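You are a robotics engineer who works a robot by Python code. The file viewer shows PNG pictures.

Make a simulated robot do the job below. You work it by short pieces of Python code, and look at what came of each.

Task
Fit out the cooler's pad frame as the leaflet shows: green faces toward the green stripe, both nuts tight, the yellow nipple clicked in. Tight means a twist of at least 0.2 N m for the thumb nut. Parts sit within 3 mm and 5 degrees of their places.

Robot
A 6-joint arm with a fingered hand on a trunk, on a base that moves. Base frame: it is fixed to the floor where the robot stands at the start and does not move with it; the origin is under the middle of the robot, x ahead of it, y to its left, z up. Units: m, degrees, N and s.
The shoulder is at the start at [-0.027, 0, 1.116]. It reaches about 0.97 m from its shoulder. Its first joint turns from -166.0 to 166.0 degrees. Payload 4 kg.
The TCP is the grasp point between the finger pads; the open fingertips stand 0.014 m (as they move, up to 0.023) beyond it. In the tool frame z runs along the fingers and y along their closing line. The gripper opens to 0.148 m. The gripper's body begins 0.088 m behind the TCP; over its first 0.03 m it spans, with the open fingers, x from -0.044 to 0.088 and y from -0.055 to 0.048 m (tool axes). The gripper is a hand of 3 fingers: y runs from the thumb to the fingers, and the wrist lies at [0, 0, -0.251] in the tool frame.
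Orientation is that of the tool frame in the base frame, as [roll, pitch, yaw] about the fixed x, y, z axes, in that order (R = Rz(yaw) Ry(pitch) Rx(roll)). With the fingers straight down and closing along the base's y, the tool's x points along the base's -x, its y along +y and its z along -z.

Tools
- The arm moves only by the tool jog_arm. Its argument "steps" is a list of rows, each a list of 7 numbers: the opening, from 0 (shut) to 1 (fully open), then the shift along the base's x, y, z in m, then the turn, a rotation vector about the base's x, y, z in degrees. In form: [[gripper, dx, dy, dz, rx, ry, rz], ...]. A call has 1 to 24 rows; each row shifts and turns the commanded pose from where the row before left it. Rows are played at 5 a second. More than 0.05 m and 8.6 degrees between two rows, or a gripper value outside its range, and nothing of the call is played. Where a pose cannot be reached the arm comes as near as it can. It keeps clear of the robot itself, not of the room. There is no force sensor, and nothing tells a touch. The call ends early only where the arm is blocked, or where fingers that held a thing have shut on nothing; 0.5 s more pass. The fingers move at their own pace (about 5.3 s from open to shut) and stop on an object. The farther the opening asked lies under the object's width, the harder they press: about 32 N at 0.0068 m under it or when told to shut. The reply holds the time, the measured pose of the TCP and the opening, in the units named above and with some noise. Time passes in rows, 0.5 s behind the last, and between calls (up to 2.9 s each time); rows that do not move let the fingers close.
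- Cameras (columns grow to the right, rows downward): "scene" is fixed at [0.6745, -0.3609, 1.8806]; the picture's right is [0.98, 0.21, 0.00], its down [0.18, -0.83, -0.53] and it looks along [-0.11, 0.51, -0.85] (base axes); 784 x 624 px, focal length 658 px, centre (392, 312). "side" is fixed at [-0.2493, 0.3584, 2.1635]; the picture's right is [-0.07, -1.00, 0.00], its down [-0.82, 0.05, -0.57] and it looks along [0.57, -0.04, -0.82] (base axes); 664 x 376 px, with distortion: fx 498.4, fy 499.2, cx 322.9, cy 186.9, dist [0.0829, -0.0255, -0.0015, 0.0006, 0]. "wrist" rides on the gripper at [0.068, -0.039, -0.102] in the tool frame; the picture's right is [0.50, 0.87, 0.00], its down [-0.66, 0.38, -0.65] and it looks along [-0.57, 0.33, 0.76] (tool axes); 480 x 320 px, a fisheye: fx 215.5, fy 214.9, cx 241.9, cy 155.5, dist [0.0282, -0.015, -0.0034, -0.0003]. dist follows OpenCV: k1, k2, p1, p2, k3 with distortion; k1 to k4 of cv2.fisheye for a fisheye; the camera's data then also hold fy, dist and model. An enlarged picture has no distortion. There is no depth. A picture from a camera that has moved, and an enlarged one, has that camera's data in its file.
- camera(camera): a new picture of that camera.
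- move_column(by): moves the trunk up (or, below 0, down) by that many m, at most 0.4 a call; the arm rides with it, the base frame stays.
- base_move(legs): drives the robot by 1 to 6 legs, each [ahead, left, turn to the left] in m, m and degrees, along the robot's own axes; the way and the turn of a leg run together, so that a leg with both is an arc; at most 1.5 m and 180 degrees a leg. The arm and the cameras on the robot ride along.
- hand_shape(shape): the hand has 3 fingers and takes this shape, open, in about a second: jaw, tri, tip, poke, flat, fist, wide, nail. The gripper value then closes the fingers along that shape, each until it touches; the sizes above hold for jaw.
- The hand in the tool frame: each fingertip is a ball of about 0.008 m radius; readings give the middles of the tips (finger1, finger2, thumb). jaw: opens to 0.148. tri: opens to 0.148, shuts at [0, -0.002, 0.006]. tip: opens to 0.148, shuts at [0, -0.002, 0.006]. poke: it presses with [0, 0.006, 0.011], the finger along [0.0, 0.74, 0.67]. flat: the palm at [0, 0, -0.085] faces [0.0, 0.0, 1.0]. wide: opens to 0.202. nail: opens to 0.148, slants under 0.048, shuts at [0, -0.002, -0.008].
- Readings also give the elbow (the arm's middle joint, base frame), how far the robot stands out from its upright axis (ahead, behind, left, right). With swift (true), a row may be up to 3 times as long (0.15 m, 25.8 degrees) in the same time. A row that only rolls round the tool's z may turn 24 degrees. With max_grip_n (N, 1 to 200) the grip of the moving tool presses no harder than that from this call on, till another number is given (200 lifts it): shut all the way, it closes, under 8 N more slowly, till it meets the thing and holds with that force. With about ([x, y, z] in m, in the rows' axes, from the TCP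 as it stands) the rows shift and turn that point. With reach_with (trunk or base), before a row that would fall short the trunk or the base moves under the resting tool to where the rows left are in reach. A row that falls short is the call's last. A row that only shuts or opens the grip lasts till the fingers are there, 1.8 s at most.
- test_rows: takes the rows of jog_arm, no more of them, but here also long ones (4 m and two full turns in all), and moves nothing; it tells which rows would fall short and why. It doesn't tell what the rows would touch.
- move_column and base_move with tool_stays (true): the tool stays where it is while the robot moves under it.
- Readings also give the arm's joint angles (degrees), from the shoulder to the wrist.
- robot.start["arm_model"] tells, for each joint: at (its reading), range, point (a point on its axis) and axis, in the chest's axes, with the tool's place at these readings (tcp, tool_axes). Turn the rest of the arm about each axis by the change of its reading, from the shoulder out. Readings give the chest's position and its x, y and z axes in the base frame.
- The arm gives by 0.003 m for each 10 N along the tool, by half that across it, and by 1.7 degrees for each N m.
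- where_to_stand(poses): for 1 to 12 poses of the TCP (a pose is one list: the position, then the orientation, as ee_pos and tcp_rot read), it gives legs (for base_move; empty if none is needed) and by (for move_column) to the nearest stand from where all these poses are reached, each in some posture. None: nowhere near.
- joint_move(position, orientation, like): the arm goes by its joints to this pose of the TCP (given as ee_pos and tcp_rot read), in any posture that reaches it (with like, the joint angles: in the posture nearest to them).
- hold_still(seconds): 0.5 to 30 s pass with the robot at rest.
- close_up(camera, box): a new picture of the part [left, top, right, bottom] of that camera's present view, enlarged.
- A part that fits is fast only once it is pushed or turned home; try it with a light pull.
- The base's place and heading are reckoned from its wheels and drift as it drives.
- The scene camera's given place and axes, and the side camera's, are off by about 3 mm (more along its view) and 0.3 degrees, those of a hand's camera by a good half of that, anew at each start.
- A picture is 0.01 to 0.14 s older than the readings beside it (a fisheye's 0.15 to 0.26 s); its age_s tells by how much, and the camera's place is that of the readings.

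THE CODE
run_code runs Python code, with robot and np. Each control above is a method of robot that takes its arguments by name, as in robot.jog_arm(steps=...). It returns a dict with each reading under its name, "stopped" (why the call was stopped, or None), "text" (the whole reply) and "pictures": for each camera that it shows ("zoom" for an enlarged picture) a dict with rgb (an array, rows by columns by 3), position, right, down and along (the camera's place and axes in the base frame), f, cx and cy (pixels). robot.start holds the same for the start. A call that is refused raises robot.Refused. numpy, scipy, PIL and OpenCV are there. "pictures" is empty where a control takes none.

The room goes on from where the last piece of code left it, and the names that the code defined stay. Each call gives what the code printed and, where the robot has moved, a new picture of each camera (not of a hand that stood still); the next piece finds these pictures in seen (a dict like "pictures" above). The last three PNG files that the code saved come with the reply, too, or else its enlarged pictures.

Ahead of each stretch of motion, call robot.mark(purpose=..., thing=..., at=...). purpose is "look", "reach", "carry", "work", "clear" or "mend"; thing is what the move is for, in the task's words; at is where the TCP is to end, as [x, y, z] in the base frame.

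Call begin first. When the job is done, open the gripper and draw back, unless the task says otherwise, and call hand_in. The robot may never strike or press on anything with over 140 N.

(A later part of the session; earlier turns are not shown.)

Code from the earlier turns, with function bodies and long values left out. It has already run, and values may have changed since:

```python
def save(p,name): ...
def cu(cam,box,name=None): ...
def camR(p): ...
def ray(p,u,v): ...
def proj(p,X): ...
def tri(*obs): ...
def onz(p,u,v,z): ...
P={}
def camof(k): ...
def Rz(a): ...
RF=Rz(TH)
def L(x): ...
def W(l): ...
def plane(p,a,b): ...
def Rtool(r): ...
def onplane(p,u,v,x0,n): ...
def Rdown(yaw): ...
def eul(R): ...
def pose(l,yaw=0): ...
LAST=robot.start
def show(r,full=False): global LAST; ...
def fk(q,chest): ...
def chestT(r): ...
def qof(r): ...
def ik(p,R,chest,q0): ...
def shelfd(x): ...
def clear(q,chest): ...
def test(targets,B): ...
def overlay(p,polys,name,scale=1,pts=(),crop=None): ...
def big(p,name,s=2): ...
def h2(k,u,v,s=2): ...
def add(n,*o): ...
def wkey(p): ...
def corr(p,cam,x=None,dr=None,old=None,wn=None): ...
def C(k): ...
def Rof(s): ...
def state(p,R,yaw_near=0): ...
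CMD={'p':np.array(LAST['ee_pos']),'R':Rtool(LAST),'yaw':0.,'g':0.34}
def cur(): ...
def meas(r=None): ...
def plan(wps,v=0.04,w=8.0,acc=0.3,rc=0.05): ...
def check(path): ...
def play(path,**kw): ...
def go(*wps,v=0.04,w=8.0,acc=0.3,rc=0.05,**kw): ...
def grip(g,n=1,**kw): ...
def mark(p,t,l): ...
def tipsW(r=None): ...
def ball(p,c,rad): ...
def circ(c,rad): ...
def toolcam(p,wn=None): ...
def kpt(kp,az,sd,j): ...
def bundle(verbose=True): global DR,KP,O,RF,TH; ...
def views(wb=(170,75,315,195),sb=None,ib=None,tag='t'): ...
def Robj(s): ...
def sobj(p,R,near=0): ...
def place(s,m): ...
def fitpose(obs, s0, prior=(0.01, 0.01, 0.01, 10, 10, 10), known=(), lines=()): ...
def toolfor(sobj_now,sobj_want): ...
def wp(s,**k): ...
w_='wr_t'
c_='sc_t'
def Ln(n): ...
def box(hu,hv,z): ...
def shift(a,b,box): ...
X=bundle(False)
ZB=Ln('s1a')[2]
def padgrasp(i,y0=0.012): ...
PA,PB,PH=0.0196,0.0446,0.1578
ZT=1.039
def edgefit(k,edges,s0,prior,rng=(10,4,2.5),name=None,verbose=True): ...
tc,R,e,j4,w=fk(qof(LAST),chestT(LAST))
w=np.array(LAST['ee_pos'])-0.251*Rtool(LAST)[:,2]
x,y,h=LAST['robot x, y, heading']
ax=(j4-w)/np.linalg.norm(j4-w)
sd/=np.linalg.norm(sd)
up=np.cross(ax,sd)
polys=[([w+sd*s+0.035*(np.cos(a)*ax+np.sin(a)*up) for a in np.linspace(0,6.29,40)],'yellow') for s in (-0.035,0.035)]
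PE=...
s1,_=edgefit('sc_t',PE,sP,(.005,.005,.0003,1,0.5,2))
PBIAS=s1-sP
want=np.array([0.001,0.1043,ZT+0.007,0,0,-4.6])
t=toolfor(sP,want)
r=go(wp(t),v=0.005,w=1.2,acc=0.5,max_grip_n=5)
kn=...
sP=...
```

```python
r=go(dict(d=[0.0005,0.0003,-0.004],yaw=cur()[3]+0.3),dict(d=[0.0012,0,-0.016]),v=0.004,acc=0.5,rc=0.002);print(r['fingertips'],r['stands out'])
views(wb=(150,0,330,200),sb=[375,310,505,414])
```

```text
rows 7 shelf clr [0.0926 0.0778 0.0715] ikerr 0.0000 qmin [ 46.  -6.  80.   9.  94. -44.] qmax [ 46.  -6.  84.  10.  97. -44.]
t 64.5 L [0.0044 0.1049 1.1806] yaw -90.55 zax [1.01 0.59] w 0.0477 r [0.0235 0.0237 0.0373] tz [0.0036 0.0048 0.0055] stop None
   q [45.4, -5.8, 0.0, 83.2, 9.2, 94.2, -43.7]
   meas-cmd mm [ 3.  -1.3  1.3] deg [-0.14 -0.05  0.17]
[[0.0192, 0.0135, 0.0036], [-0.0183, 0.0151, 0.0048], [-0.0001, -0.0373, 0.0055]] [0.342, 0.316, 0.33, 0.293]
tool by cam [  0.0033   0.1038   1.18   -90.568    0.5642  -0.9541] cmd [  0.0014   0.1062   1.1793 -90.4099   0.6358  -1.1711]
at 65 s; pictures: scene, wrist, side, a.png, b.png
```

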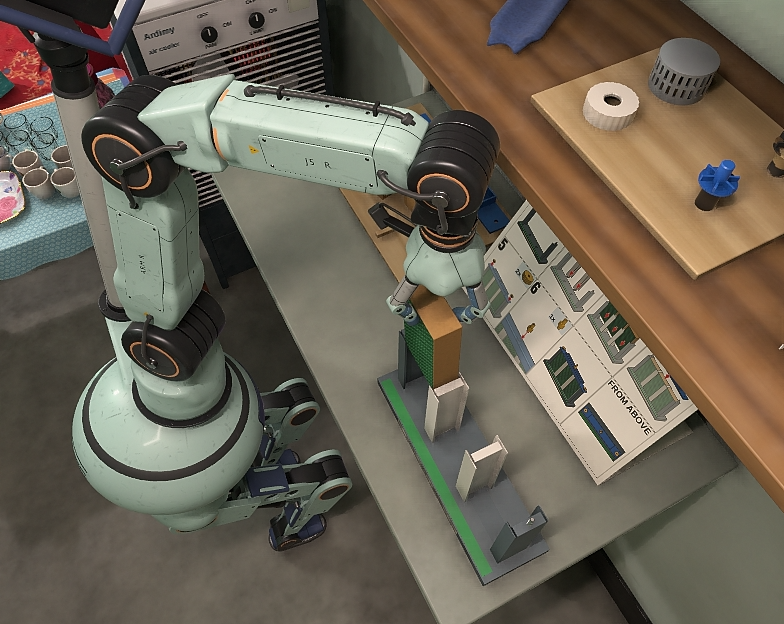

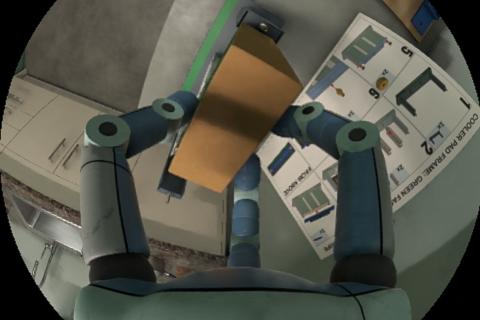

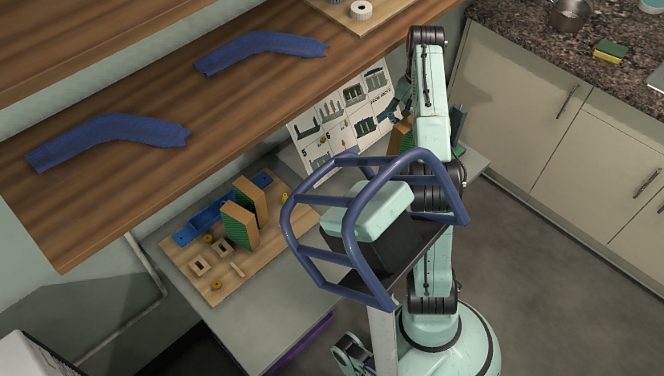

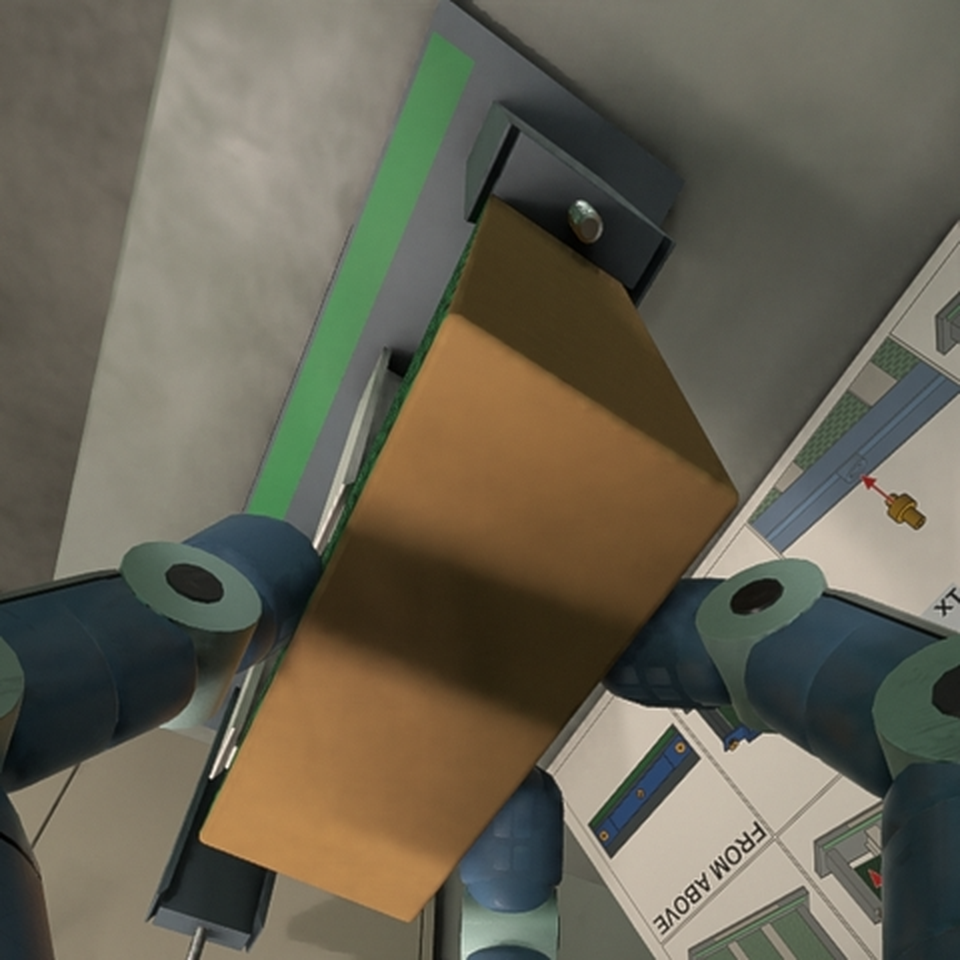

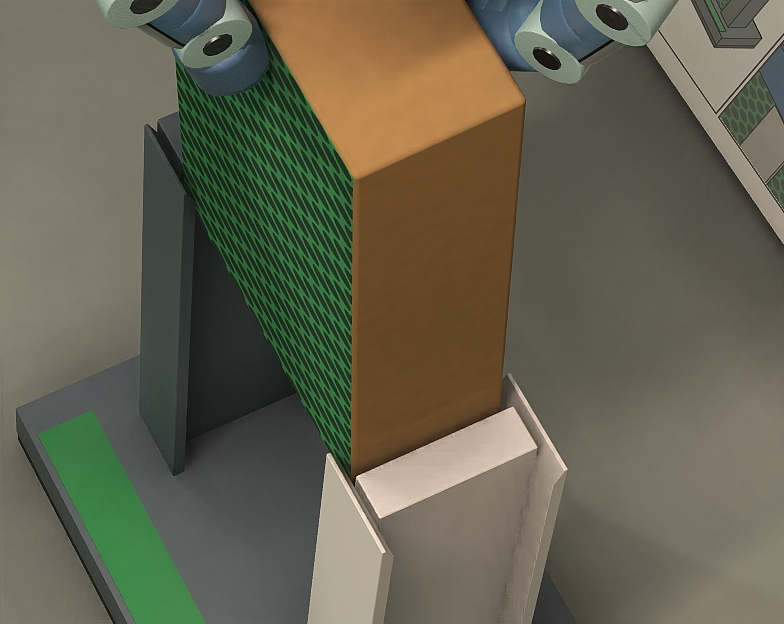

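```python
print('top centre',np.mean([L(onz(C(c_),*px,1.0255+PH)) for px in [(355,181),(526,100)]],0))
r=go(dict(d=[0.005,0,-0.028]),dict(d=[0.001,0,-0.035]),v=0.01,acc=0.4,rc=0.01);print(r['fingertips'],r['stands out'])
views(wb=(150,0,330,200),sb=[370,320,500,424])
```

```text
top centre [-0.0093  0.0608  1.1833]
rows 8 shelf clr [0.0832 0.0669 0.0669] ikerr 0.0000 qmin [ 43.  -7.  85.   9.  83. -44.] qmax [ 45.  -6.  94.   9.  93. -44.]
t 66.4 L [0.0083 0.1056 1.1163] yaw -90.55 zax [0.91 0.59] w 0.0477 r [0.0246 0.0237 0.0373] tz [0.0036 0.0048 0.0055] stop None
   q [43.0, -6.0, 0.0, 93.6, 8.8, 83.8, -43.0]
   meas-cmd mm [ 1.  -0.6  0. ] deg [-0.14 -0.04  0.27]
[[0.0191, 0.0155, 0.0036], [-0.0183, 0.0151, 0.0048], [-0.0001, -0.0373, 0.0055]] [0.349, 0.316, 0.33, 0.292]
tool by cam [  0.0098   0.1046   1.1176 -90.4604   0.4959  -0.905 ] cmd [  0.0074   0.1062   1.1163 -90.4099   0.6358  -1.1711]
at 66 s; pictures: scene, wrist, side, a.png, b.png
```

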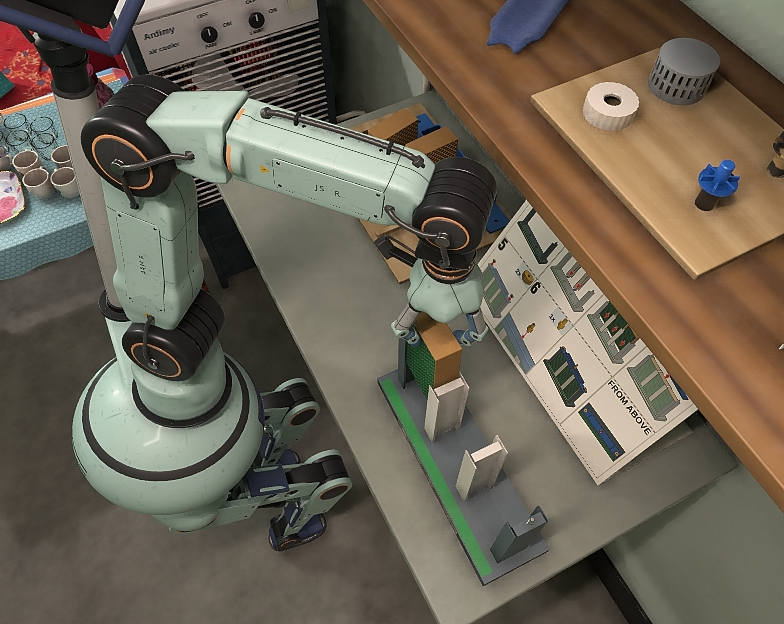

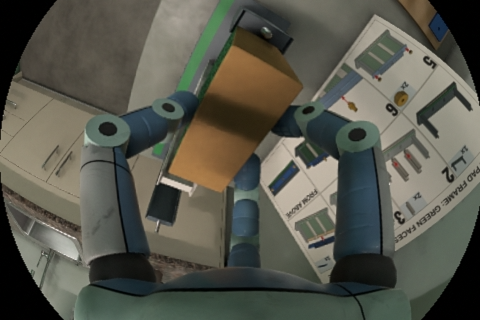

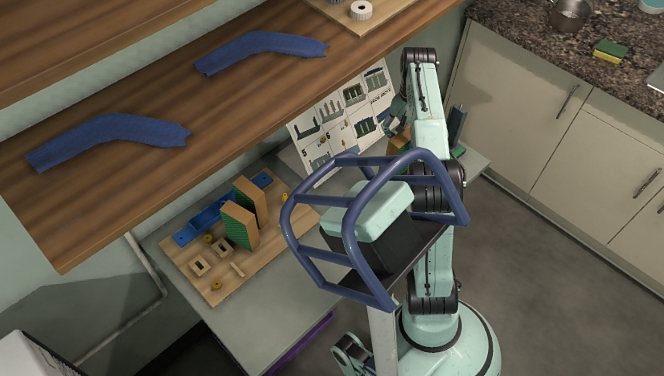

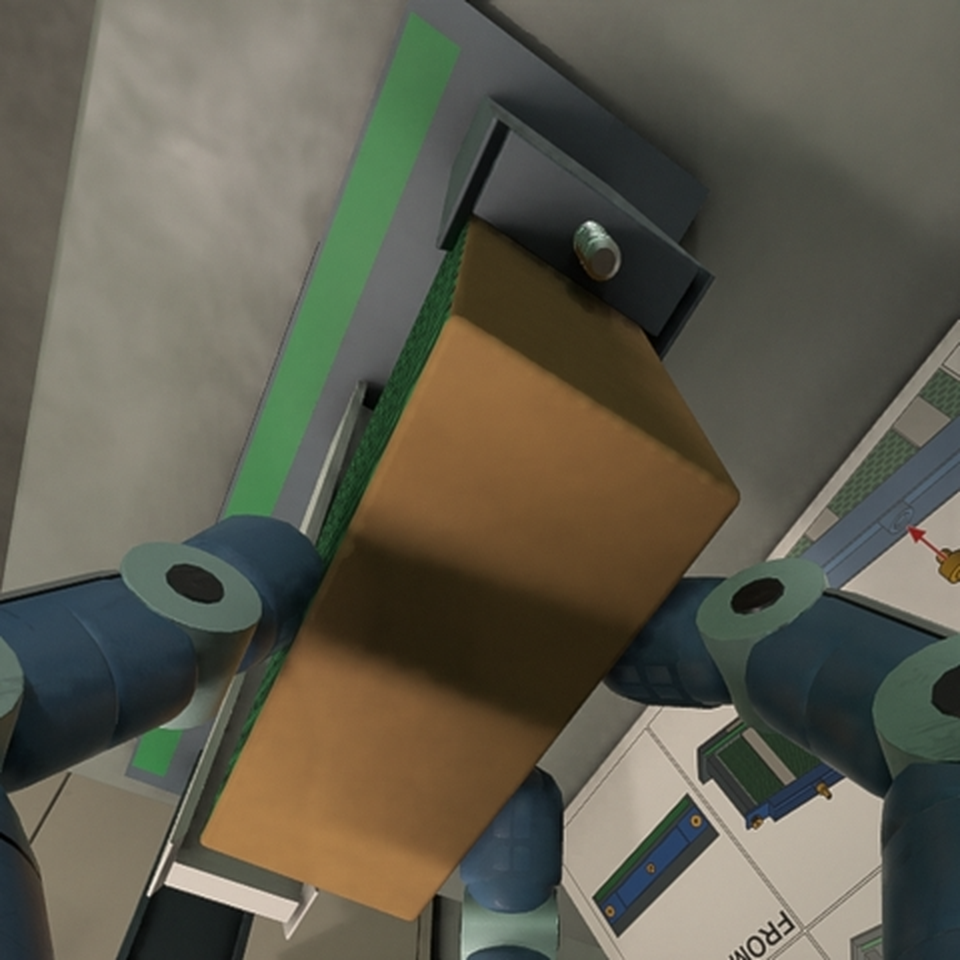

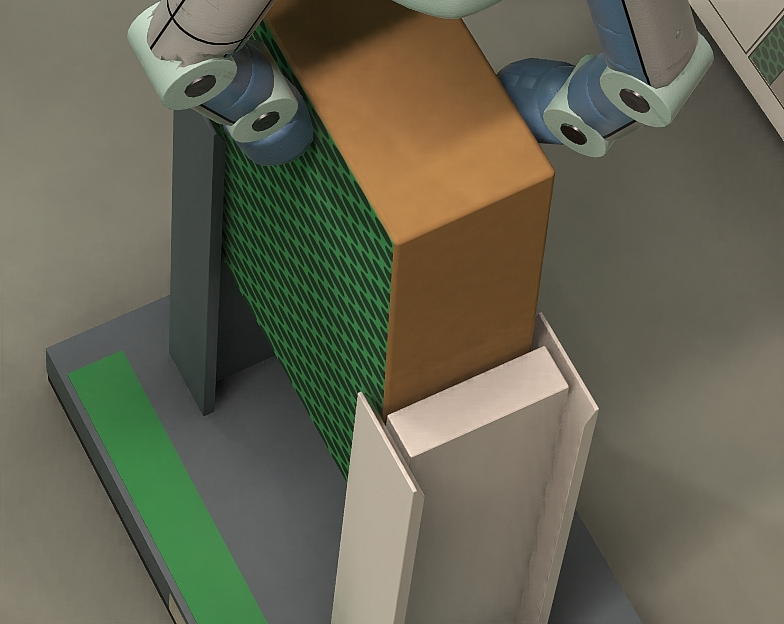

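```python
tc=np.mean([L(onz(C(c_),*px,1.0255-0.063+PH)) for px in [(396,247),(555,175)]],0);print(tc)
r=go(dict(d=[float(np.clip(-tc[0],0,0.004))*0.8,0,-0.035]),dict(d=[0.0003,0,-0.0505]),v=0.012,acc=0.25,rc=0.01);print(r['fingertips'])
P['sc_t']=cu('scene',[370,320,500,424])
overlay(C('sc_t'),[(place([0,0.104,ZB,0,0,0],box(PA,PB,PH)),'red')],'c.png')
mark('clear','first pad',[0.011,0.105,1.09])
r=grip(0.47,1);print(r['fingertips'])
views(wb=(130,0,350,220),sb=[370,320,500,424])
```

```text
[-0.0026  0.0613  1.1203]
rows 11 shelf clr [0.0833 0.0674 0.0673] ikerr 0.0000 qmin [ 41.  -6.  95.   9.  69. -44.] qmax [ 43.  -5. 106.   9.  83. -43.]
t 68.9 L [0.0106 0.1046 1.0315] yaw -90.56 zax [1.31 0.89] w 0.0499 r [0.0246 0.0239 0.0373] tz [0.0036 0.0039 0.0055] stop None
   q [41.5, -4.3, 0.0, 105.8, 9.6, 69.8, -43.9]
   meas-cmd mm [ 0.8 -1.6  0.7] deg [-0.14  0.25 -0.14]
[[0.0191, 0.0155, 0.0036], [-0.0194, 0.014, 0.0039], [-0.0001, -0.0373, 0.0055]]
t 70.2 L [0.0105 0.1053 1.0313] yaw -90.56 zax [1.51 0.69] w 0.0695 r [0.0428 0.0415 0.0434] tz [0.0061 0.0061 0.006 ] stop None
   q [41.5, -4.4, 0.0, 106.0, 9.7, 69.5, -44.0]
   meas-cmd mm [ 0.8 -0.9  0.5] deg [-0.14  0.05 -0.34]
[[0.0372, 0.0211, 0.0061], [-0.0357, 0.0211, 0.0061], [-0.0001, -0.0434, 0.006]]
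tool by cam [  0.0113   0.1036   1.0303 -90.4801   0.8646  -1.5139] cmd [  0.0098   0.1062   1.0308 -90.4099   0.6358  -1.1711]
at 70 s; pictures: scene, wrist, side, c.png, a.png, b.png
```

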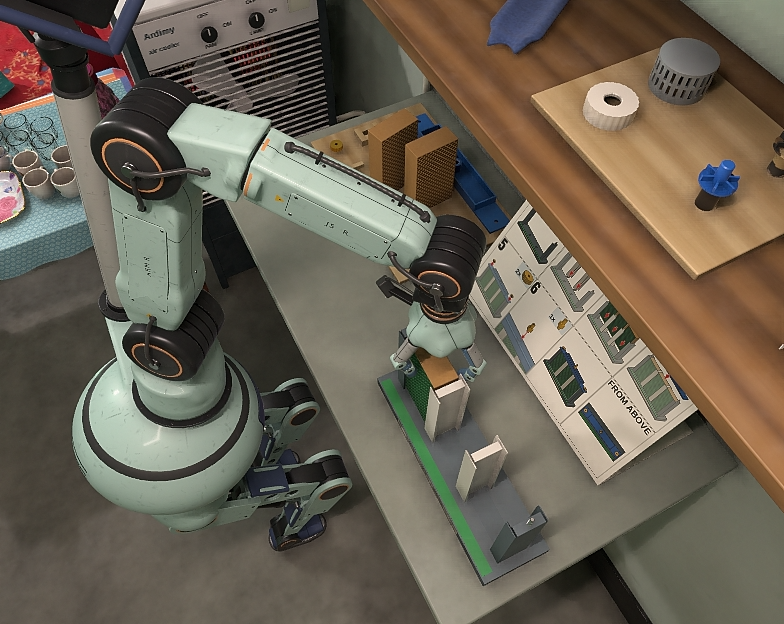

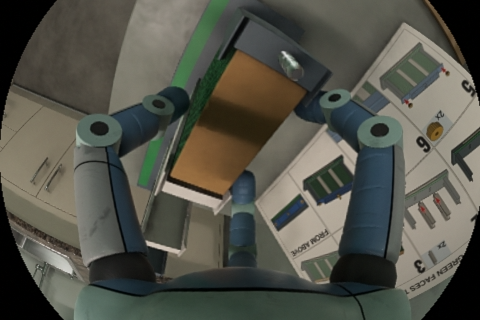

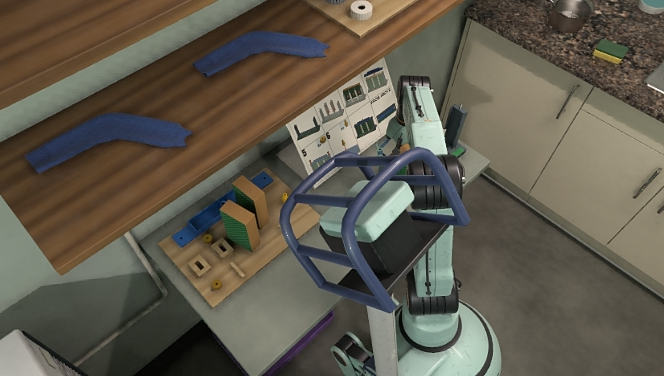

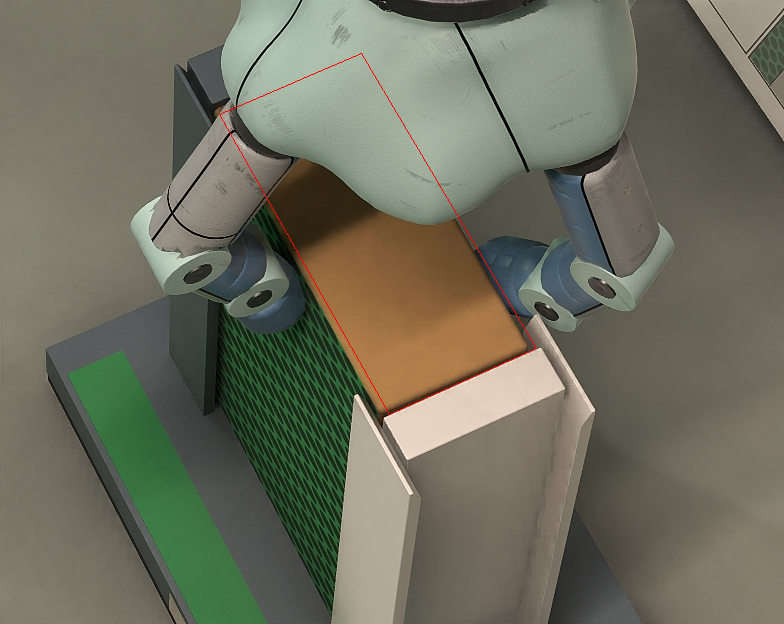

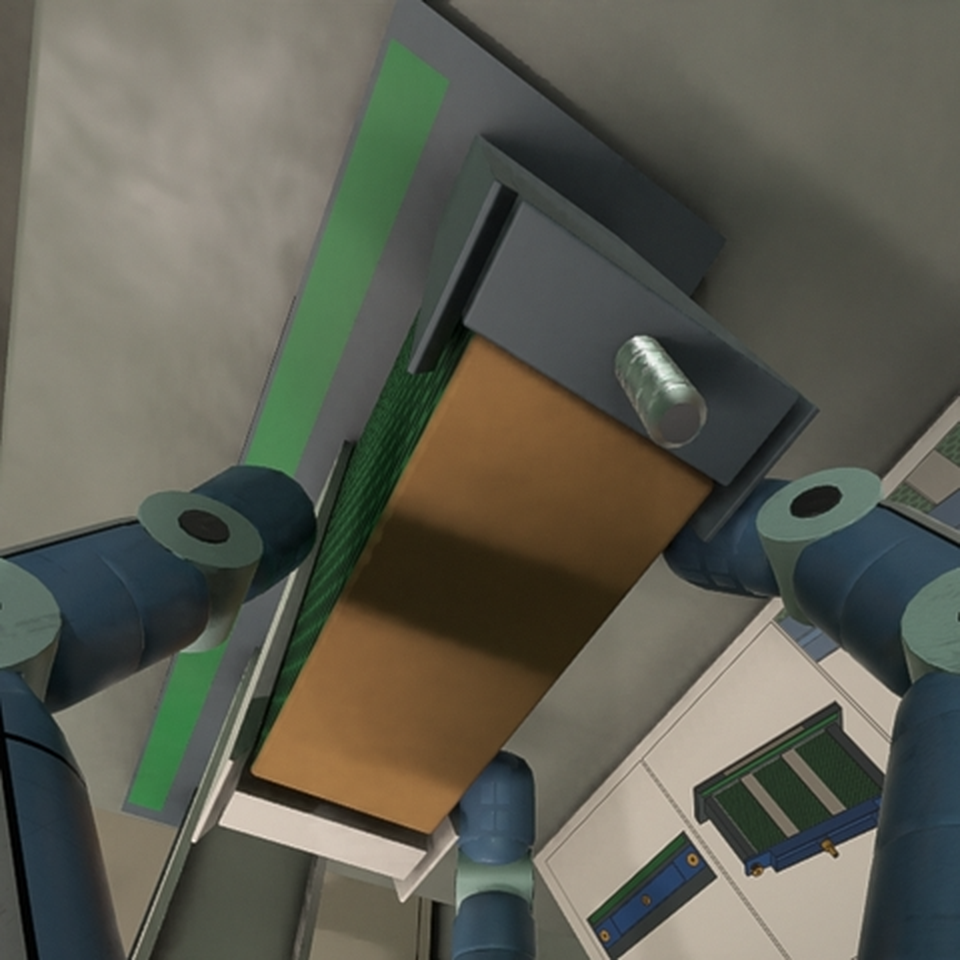

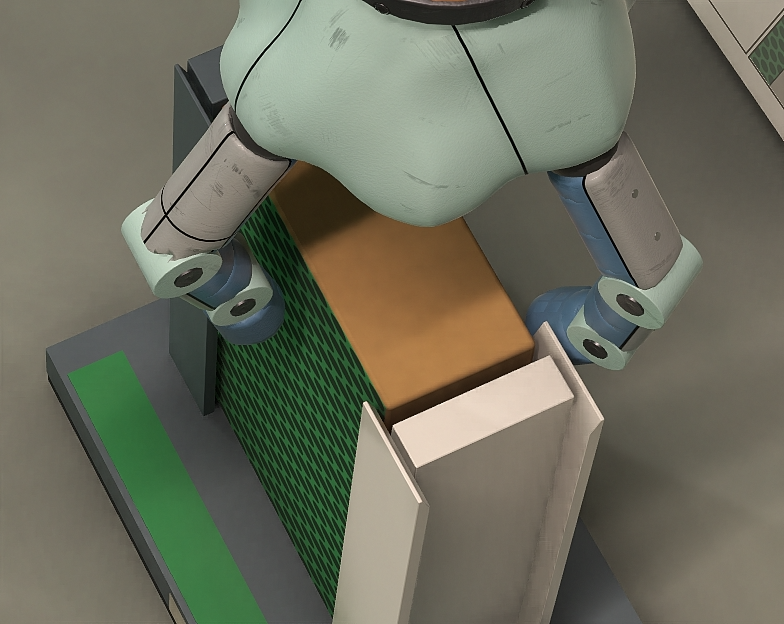

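```python
def lean(yaw,deg):
    d=Rz(yaw)@[0,-1,0];return np.cross([0,0,1],d)[:2]*deg
tp,yw=padgrasp(1,0.0115);la=lean(yw,4.5);print(tp,yw,la)
mark('reach','second pad',[tp[0],tp[1],1.022])
s=cur();pre=[np.append(s+[0.002,0,0.001,0,0,0],0.48),np.append(s+[0.003,0,0.006,0,0,0],0.5)]
sv=dict(CMD);CMD.update(p=W(pre[-1][:3]),g=0.5)
path=plan([dict(l=[0.008,0.106,1.092],g=0.55),dict(l=[-0.008,0.24,1.092],yaw=-120,g=0.7),dict(l=[0.06,0.43,1.054],yaw=-150,a=la[0],b=la[1],g=0.8),dict(l=[tp[0]-0.0008,tp[1]+0.001,1.052],yaw=yw)],rc=[0.02,0.04,0.06],v=0.04)
CMD.update(sv);path=np.vstack([pre,path]);m,em,qs=check(path);assert m.min()>0.045
r=play(path)
views(wb=(130,20,350,200),sb=[370,320,500,424])
overlay(C(w_),[([X['p1'+c] for c in 'abcda'],'red'),([X['p2'+c] for c in 'abcda'],'red')],'a.png',2)
```

```text
[0.1656 0.5583 1.0263] -164.869002212354 [-4.344  -1.1746]
rows 19 shelf clr [0.052  0.0648 0.0645] ikerr 0.0000 qmin [-30. -20.  75. -10.  70. -43.] qmax [ 42.  15. 111.   9.  82. 106.]
t 74.5 L [0.1665 0.5576 1.052 ] yaw -164.74 zax [ 1.1  -4.05] w 0.1159 r [0.067  0.0658 0.0675] tz [0.006  0.0056 0.0063] stop None
   q [-29.9, 15.1, 0.0, 73.9, -9.9, 82.3, 105.6]
   meas-cmd mm [ 1.6 -1.7  0. ] deg [0.12 0.29 0.07]
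tool by cam [   0.1656    0.557     1.0524 -164.8341   -4.1753   -1.0574] cmd [   0.1648    0.5593    1.052  -164.869    -4.344    -1.1746]
at 75 s; pictures: scene, wrist, side, b.png, a.png
```

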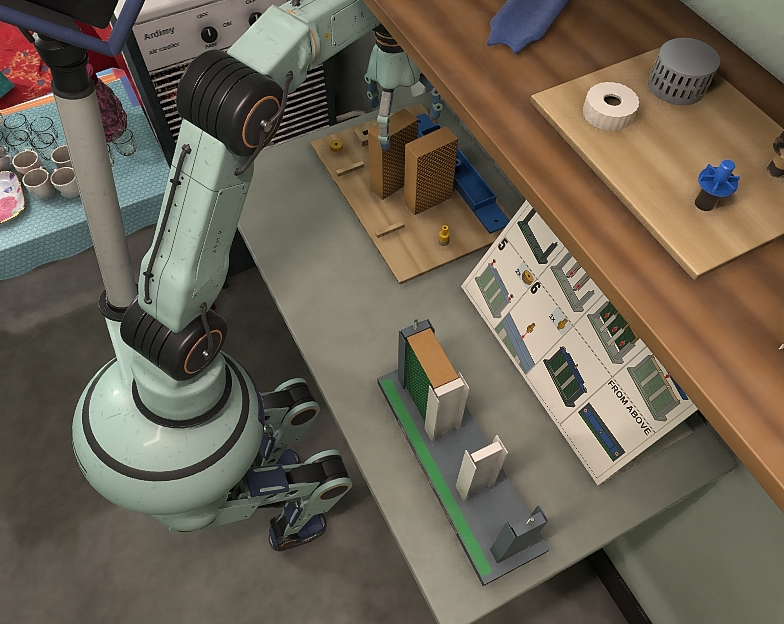

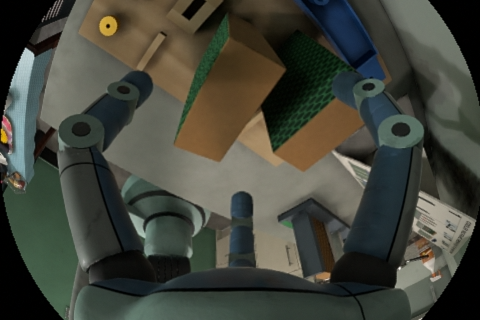

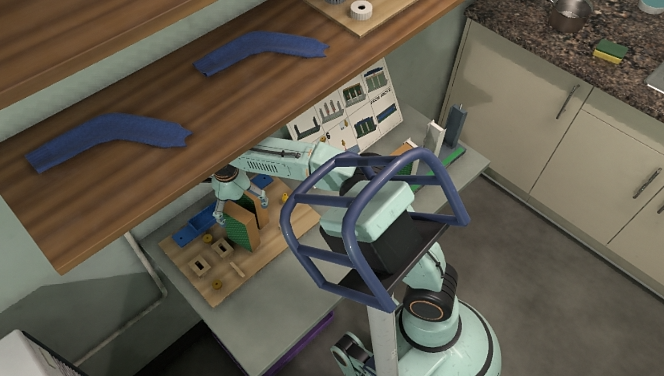

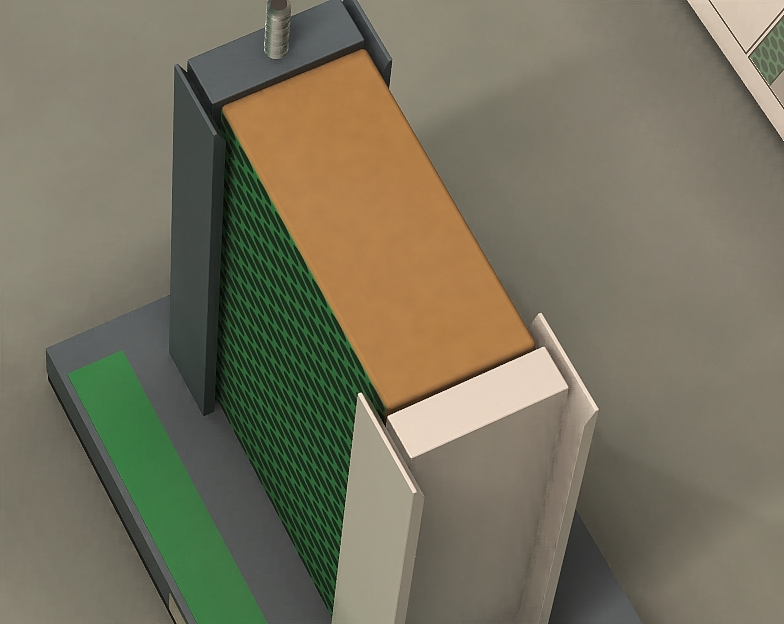

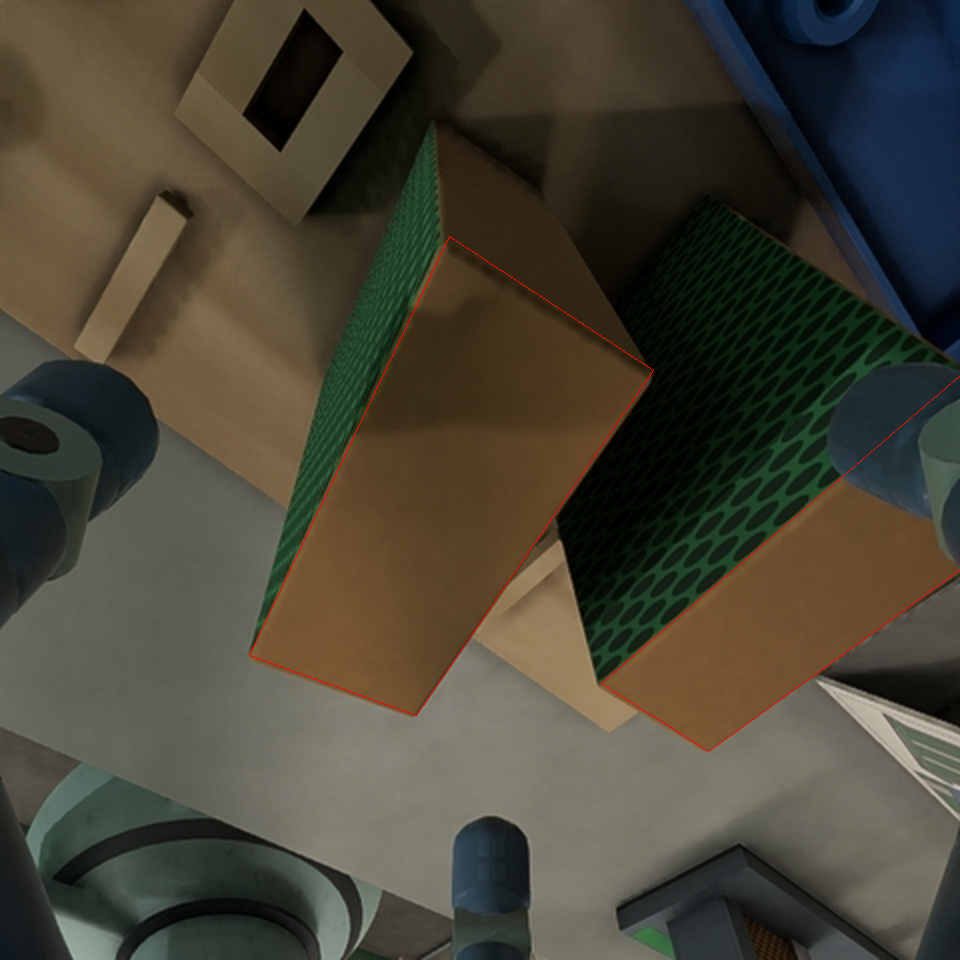

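```python
P['wr_p1g']=P['wr_t'];P['sc_nip']=cu('scene',[385,165,515,269])
for n,u,v in [('p1b',445,241),('p1c',654,373),('p1d',415,718),('p1a',247,656),('p2a',600,686),('p2d',708,752)]: add(n,h2('wr_p1g',u,v))
r=go(dict(d=[-0.0005,0.001,-0.030]),v=0.012,acc=0.4)
r=grip(0,2,max_grip_n=10);print(r['fingertips'])
assert 0.04<r['grip_width']<0.06
mark('carry','second pad',[0.011,-0.104,1.032])
r=go(dict(d=[-0.002,0,0.026]),v=0.01,acc=0.4,max_grip_n=6);print(r['fingertips'])
views(wb=(150,0,330,200),sb=[335,95,465,199],ib=[195,185,305,247])
```

```text
rows 5 shelf clr [0.055  0.0766 0.0763] ikerr 0.0000 qmin [-30.  15.  75. -10.  77. 106.] qmax [-30.  15.  79. -10.  81. 107.]
t 75.9 L [0.1666 0.5595 1.0223] yaw -164.83 zax [ 0.93 -4.2 ] w 0.1159 r [0.067  0.0658 0.0675] tz [0.006  0.0056 0.0063] stop None
   q [-29.9, 15.8, 0.0, 78.0, -10.1, 77.6, 106.3]
   meas-cmd mm [ 2.2 -0.8  0.3] deg [0.03 0.14 0.24]
t 81.6 L [0.1665 0.5592 1.0227] yaw -164.74 zax [ 1.06 -4.27] w 0.0385 r [0.0061 0.0056 0.0502] tz [0.0061 0.0066 0.0061] stop None
   q [-29.9, 15.7, 0.0, 78.0, -10.1, 77.6, 106.3]
   meas-cmd mm [ 2.1 -1.1  0.7] deg [0.13 0.07 0.11]
[[0.0058, 0.0019, 0.0061], [-0.0051, 0.0024, 0.0066], [-0.0003, -0.0502, 0.0061]]
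Traceback (most recent call last):
  File "code56", line 6, in <module>
    assert 0.04<r['grip_width']<0.06
           ^^^^^^^^^^^^^^^^^^^^^^^^^
AssertionError
at 82 s; pictures: scene, wrist, side, 176_zoom.png
```

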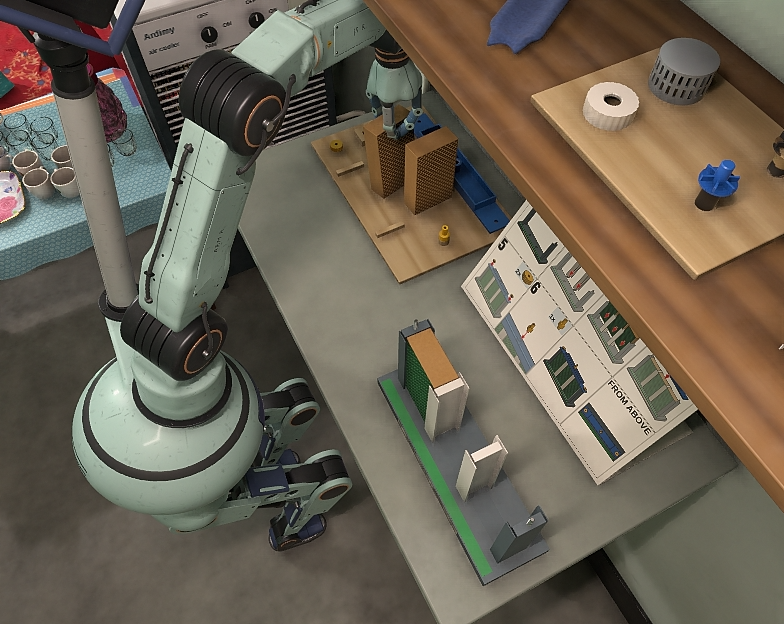

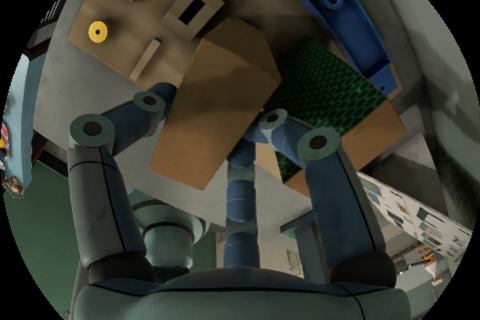

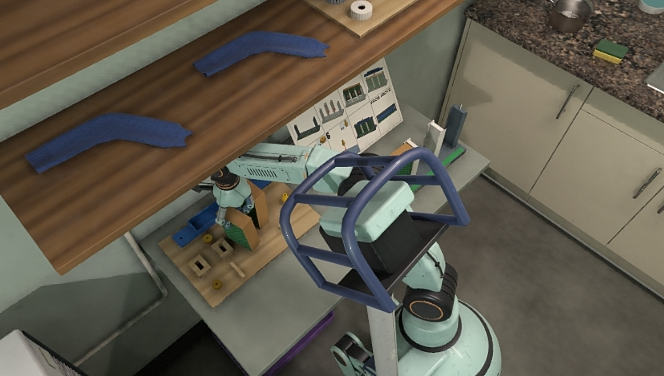

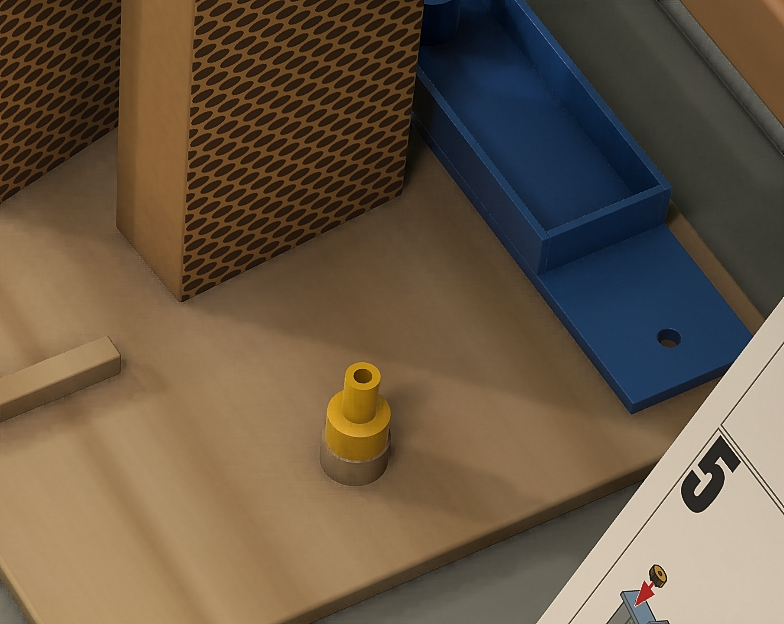

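```python
views(wb=(130,0,330,200),sb=[335,100,465,204],ib=[195,190,305,252])
```

```text
tool by cam [   0.1651    0.5581    1.0216 -164.7711   -4.2292   -1.0815] cmd [   0.1643    0.5603    1.022  -164.869    -4.344    -1.1746]
at 82 s; pictures: a.png, b.png, c.png
```

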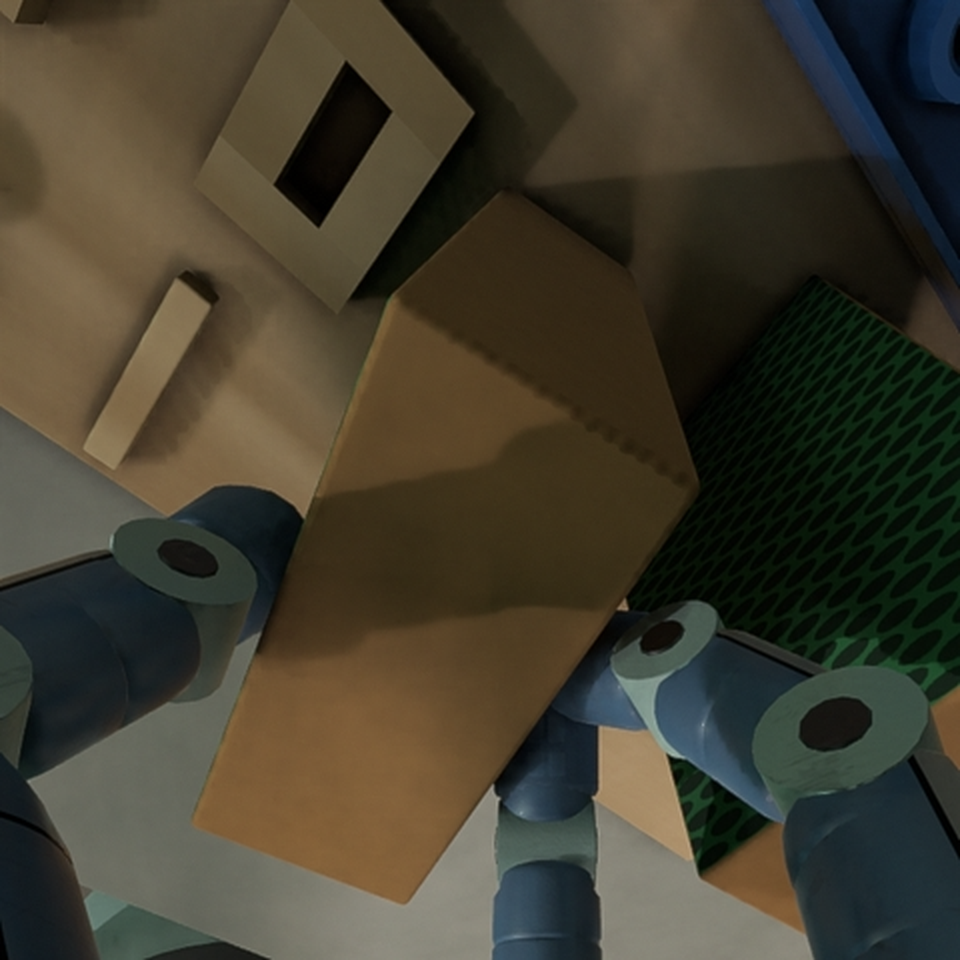

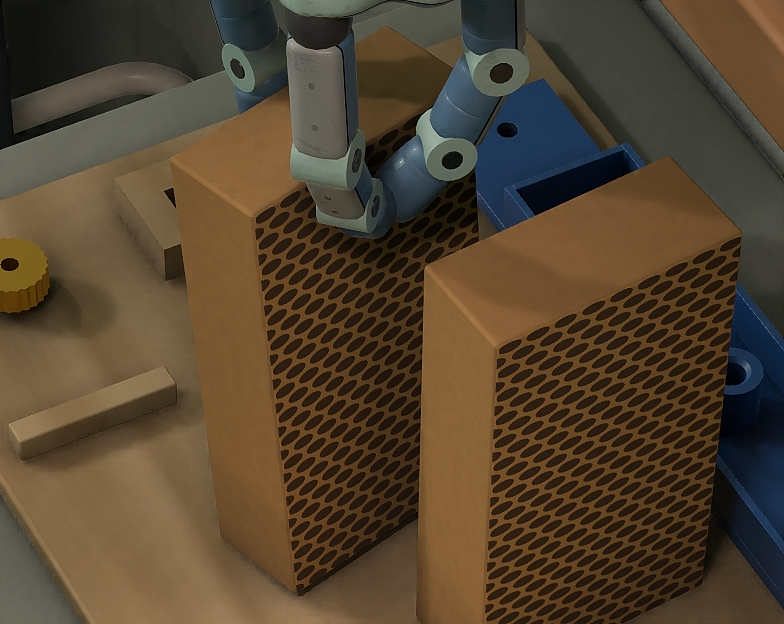

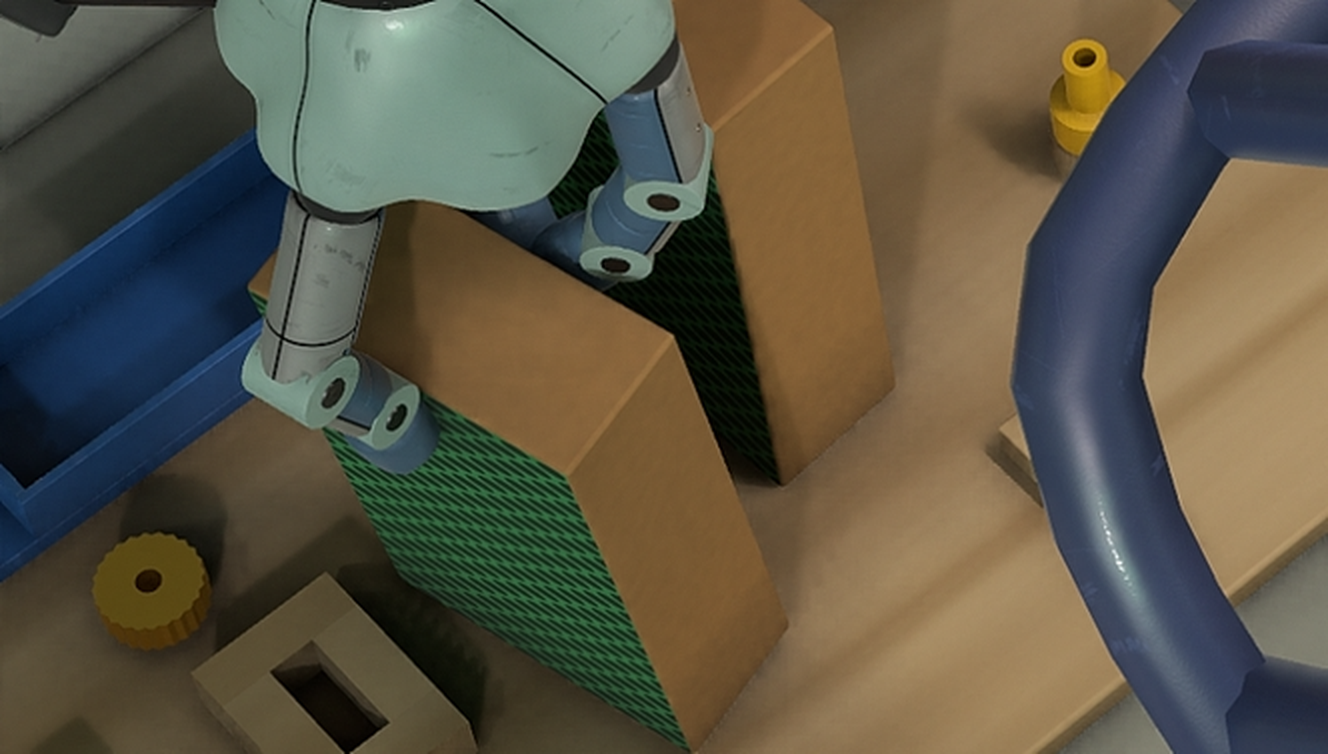

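```python
P['si_nip']=P['si_t'];add('nip',('sc_nip',362.5,375.5),h2('si_nip',1084.5,57.5))
mark('carry','second pad',[0.024,-0.104,1.032])
r=go(dict(d=[-0.002,0,0.026]),v=0.008,acc=0.4,max_grip_n=7);print(r['fingertips'])
views(wb=(130,0,330,200),sb=[335,92,465,196],ib=[195,188,305,250])
```

```text
rows 5 shelf clr [0.0554 0.0771 0.0768] ikerr 0.0000 qmin [-31.  15.  76. -10.  78. 107.] qmax [-30.  15.  78. -10.  81. 107.]
t 83.0 L [0.1646 0.558  1.0479] yaw -164.74 zax [ 1.06 -4.27] w 0.0386 r [0.0066 0.0056 0.0502] tz [0.0075 0.0066 0.0061] stop None
   q [-30.2, 15.0, 0.0, 74.8, -10.0, 81.5, 106.0]
   meas-cmd mm [ 2.2 -2.3 -0.1] deg [0.13 0.07 0.11]
[[0.0063, 0.002, 0.0075], [-0.0051, 0.0024, 0.0066], [-0.0003, -0.0502, 0.0061]]
tool by cam [   0.1628    0.5585    1.0489 -164.7983   -4.1291   -1.1788] cmd [   0.1623    0.5603    1.048  -164.869    -4.344    -1.1746]
at 83 s; pictures: scene, wrist, side, a.png, b.png, c.png
```

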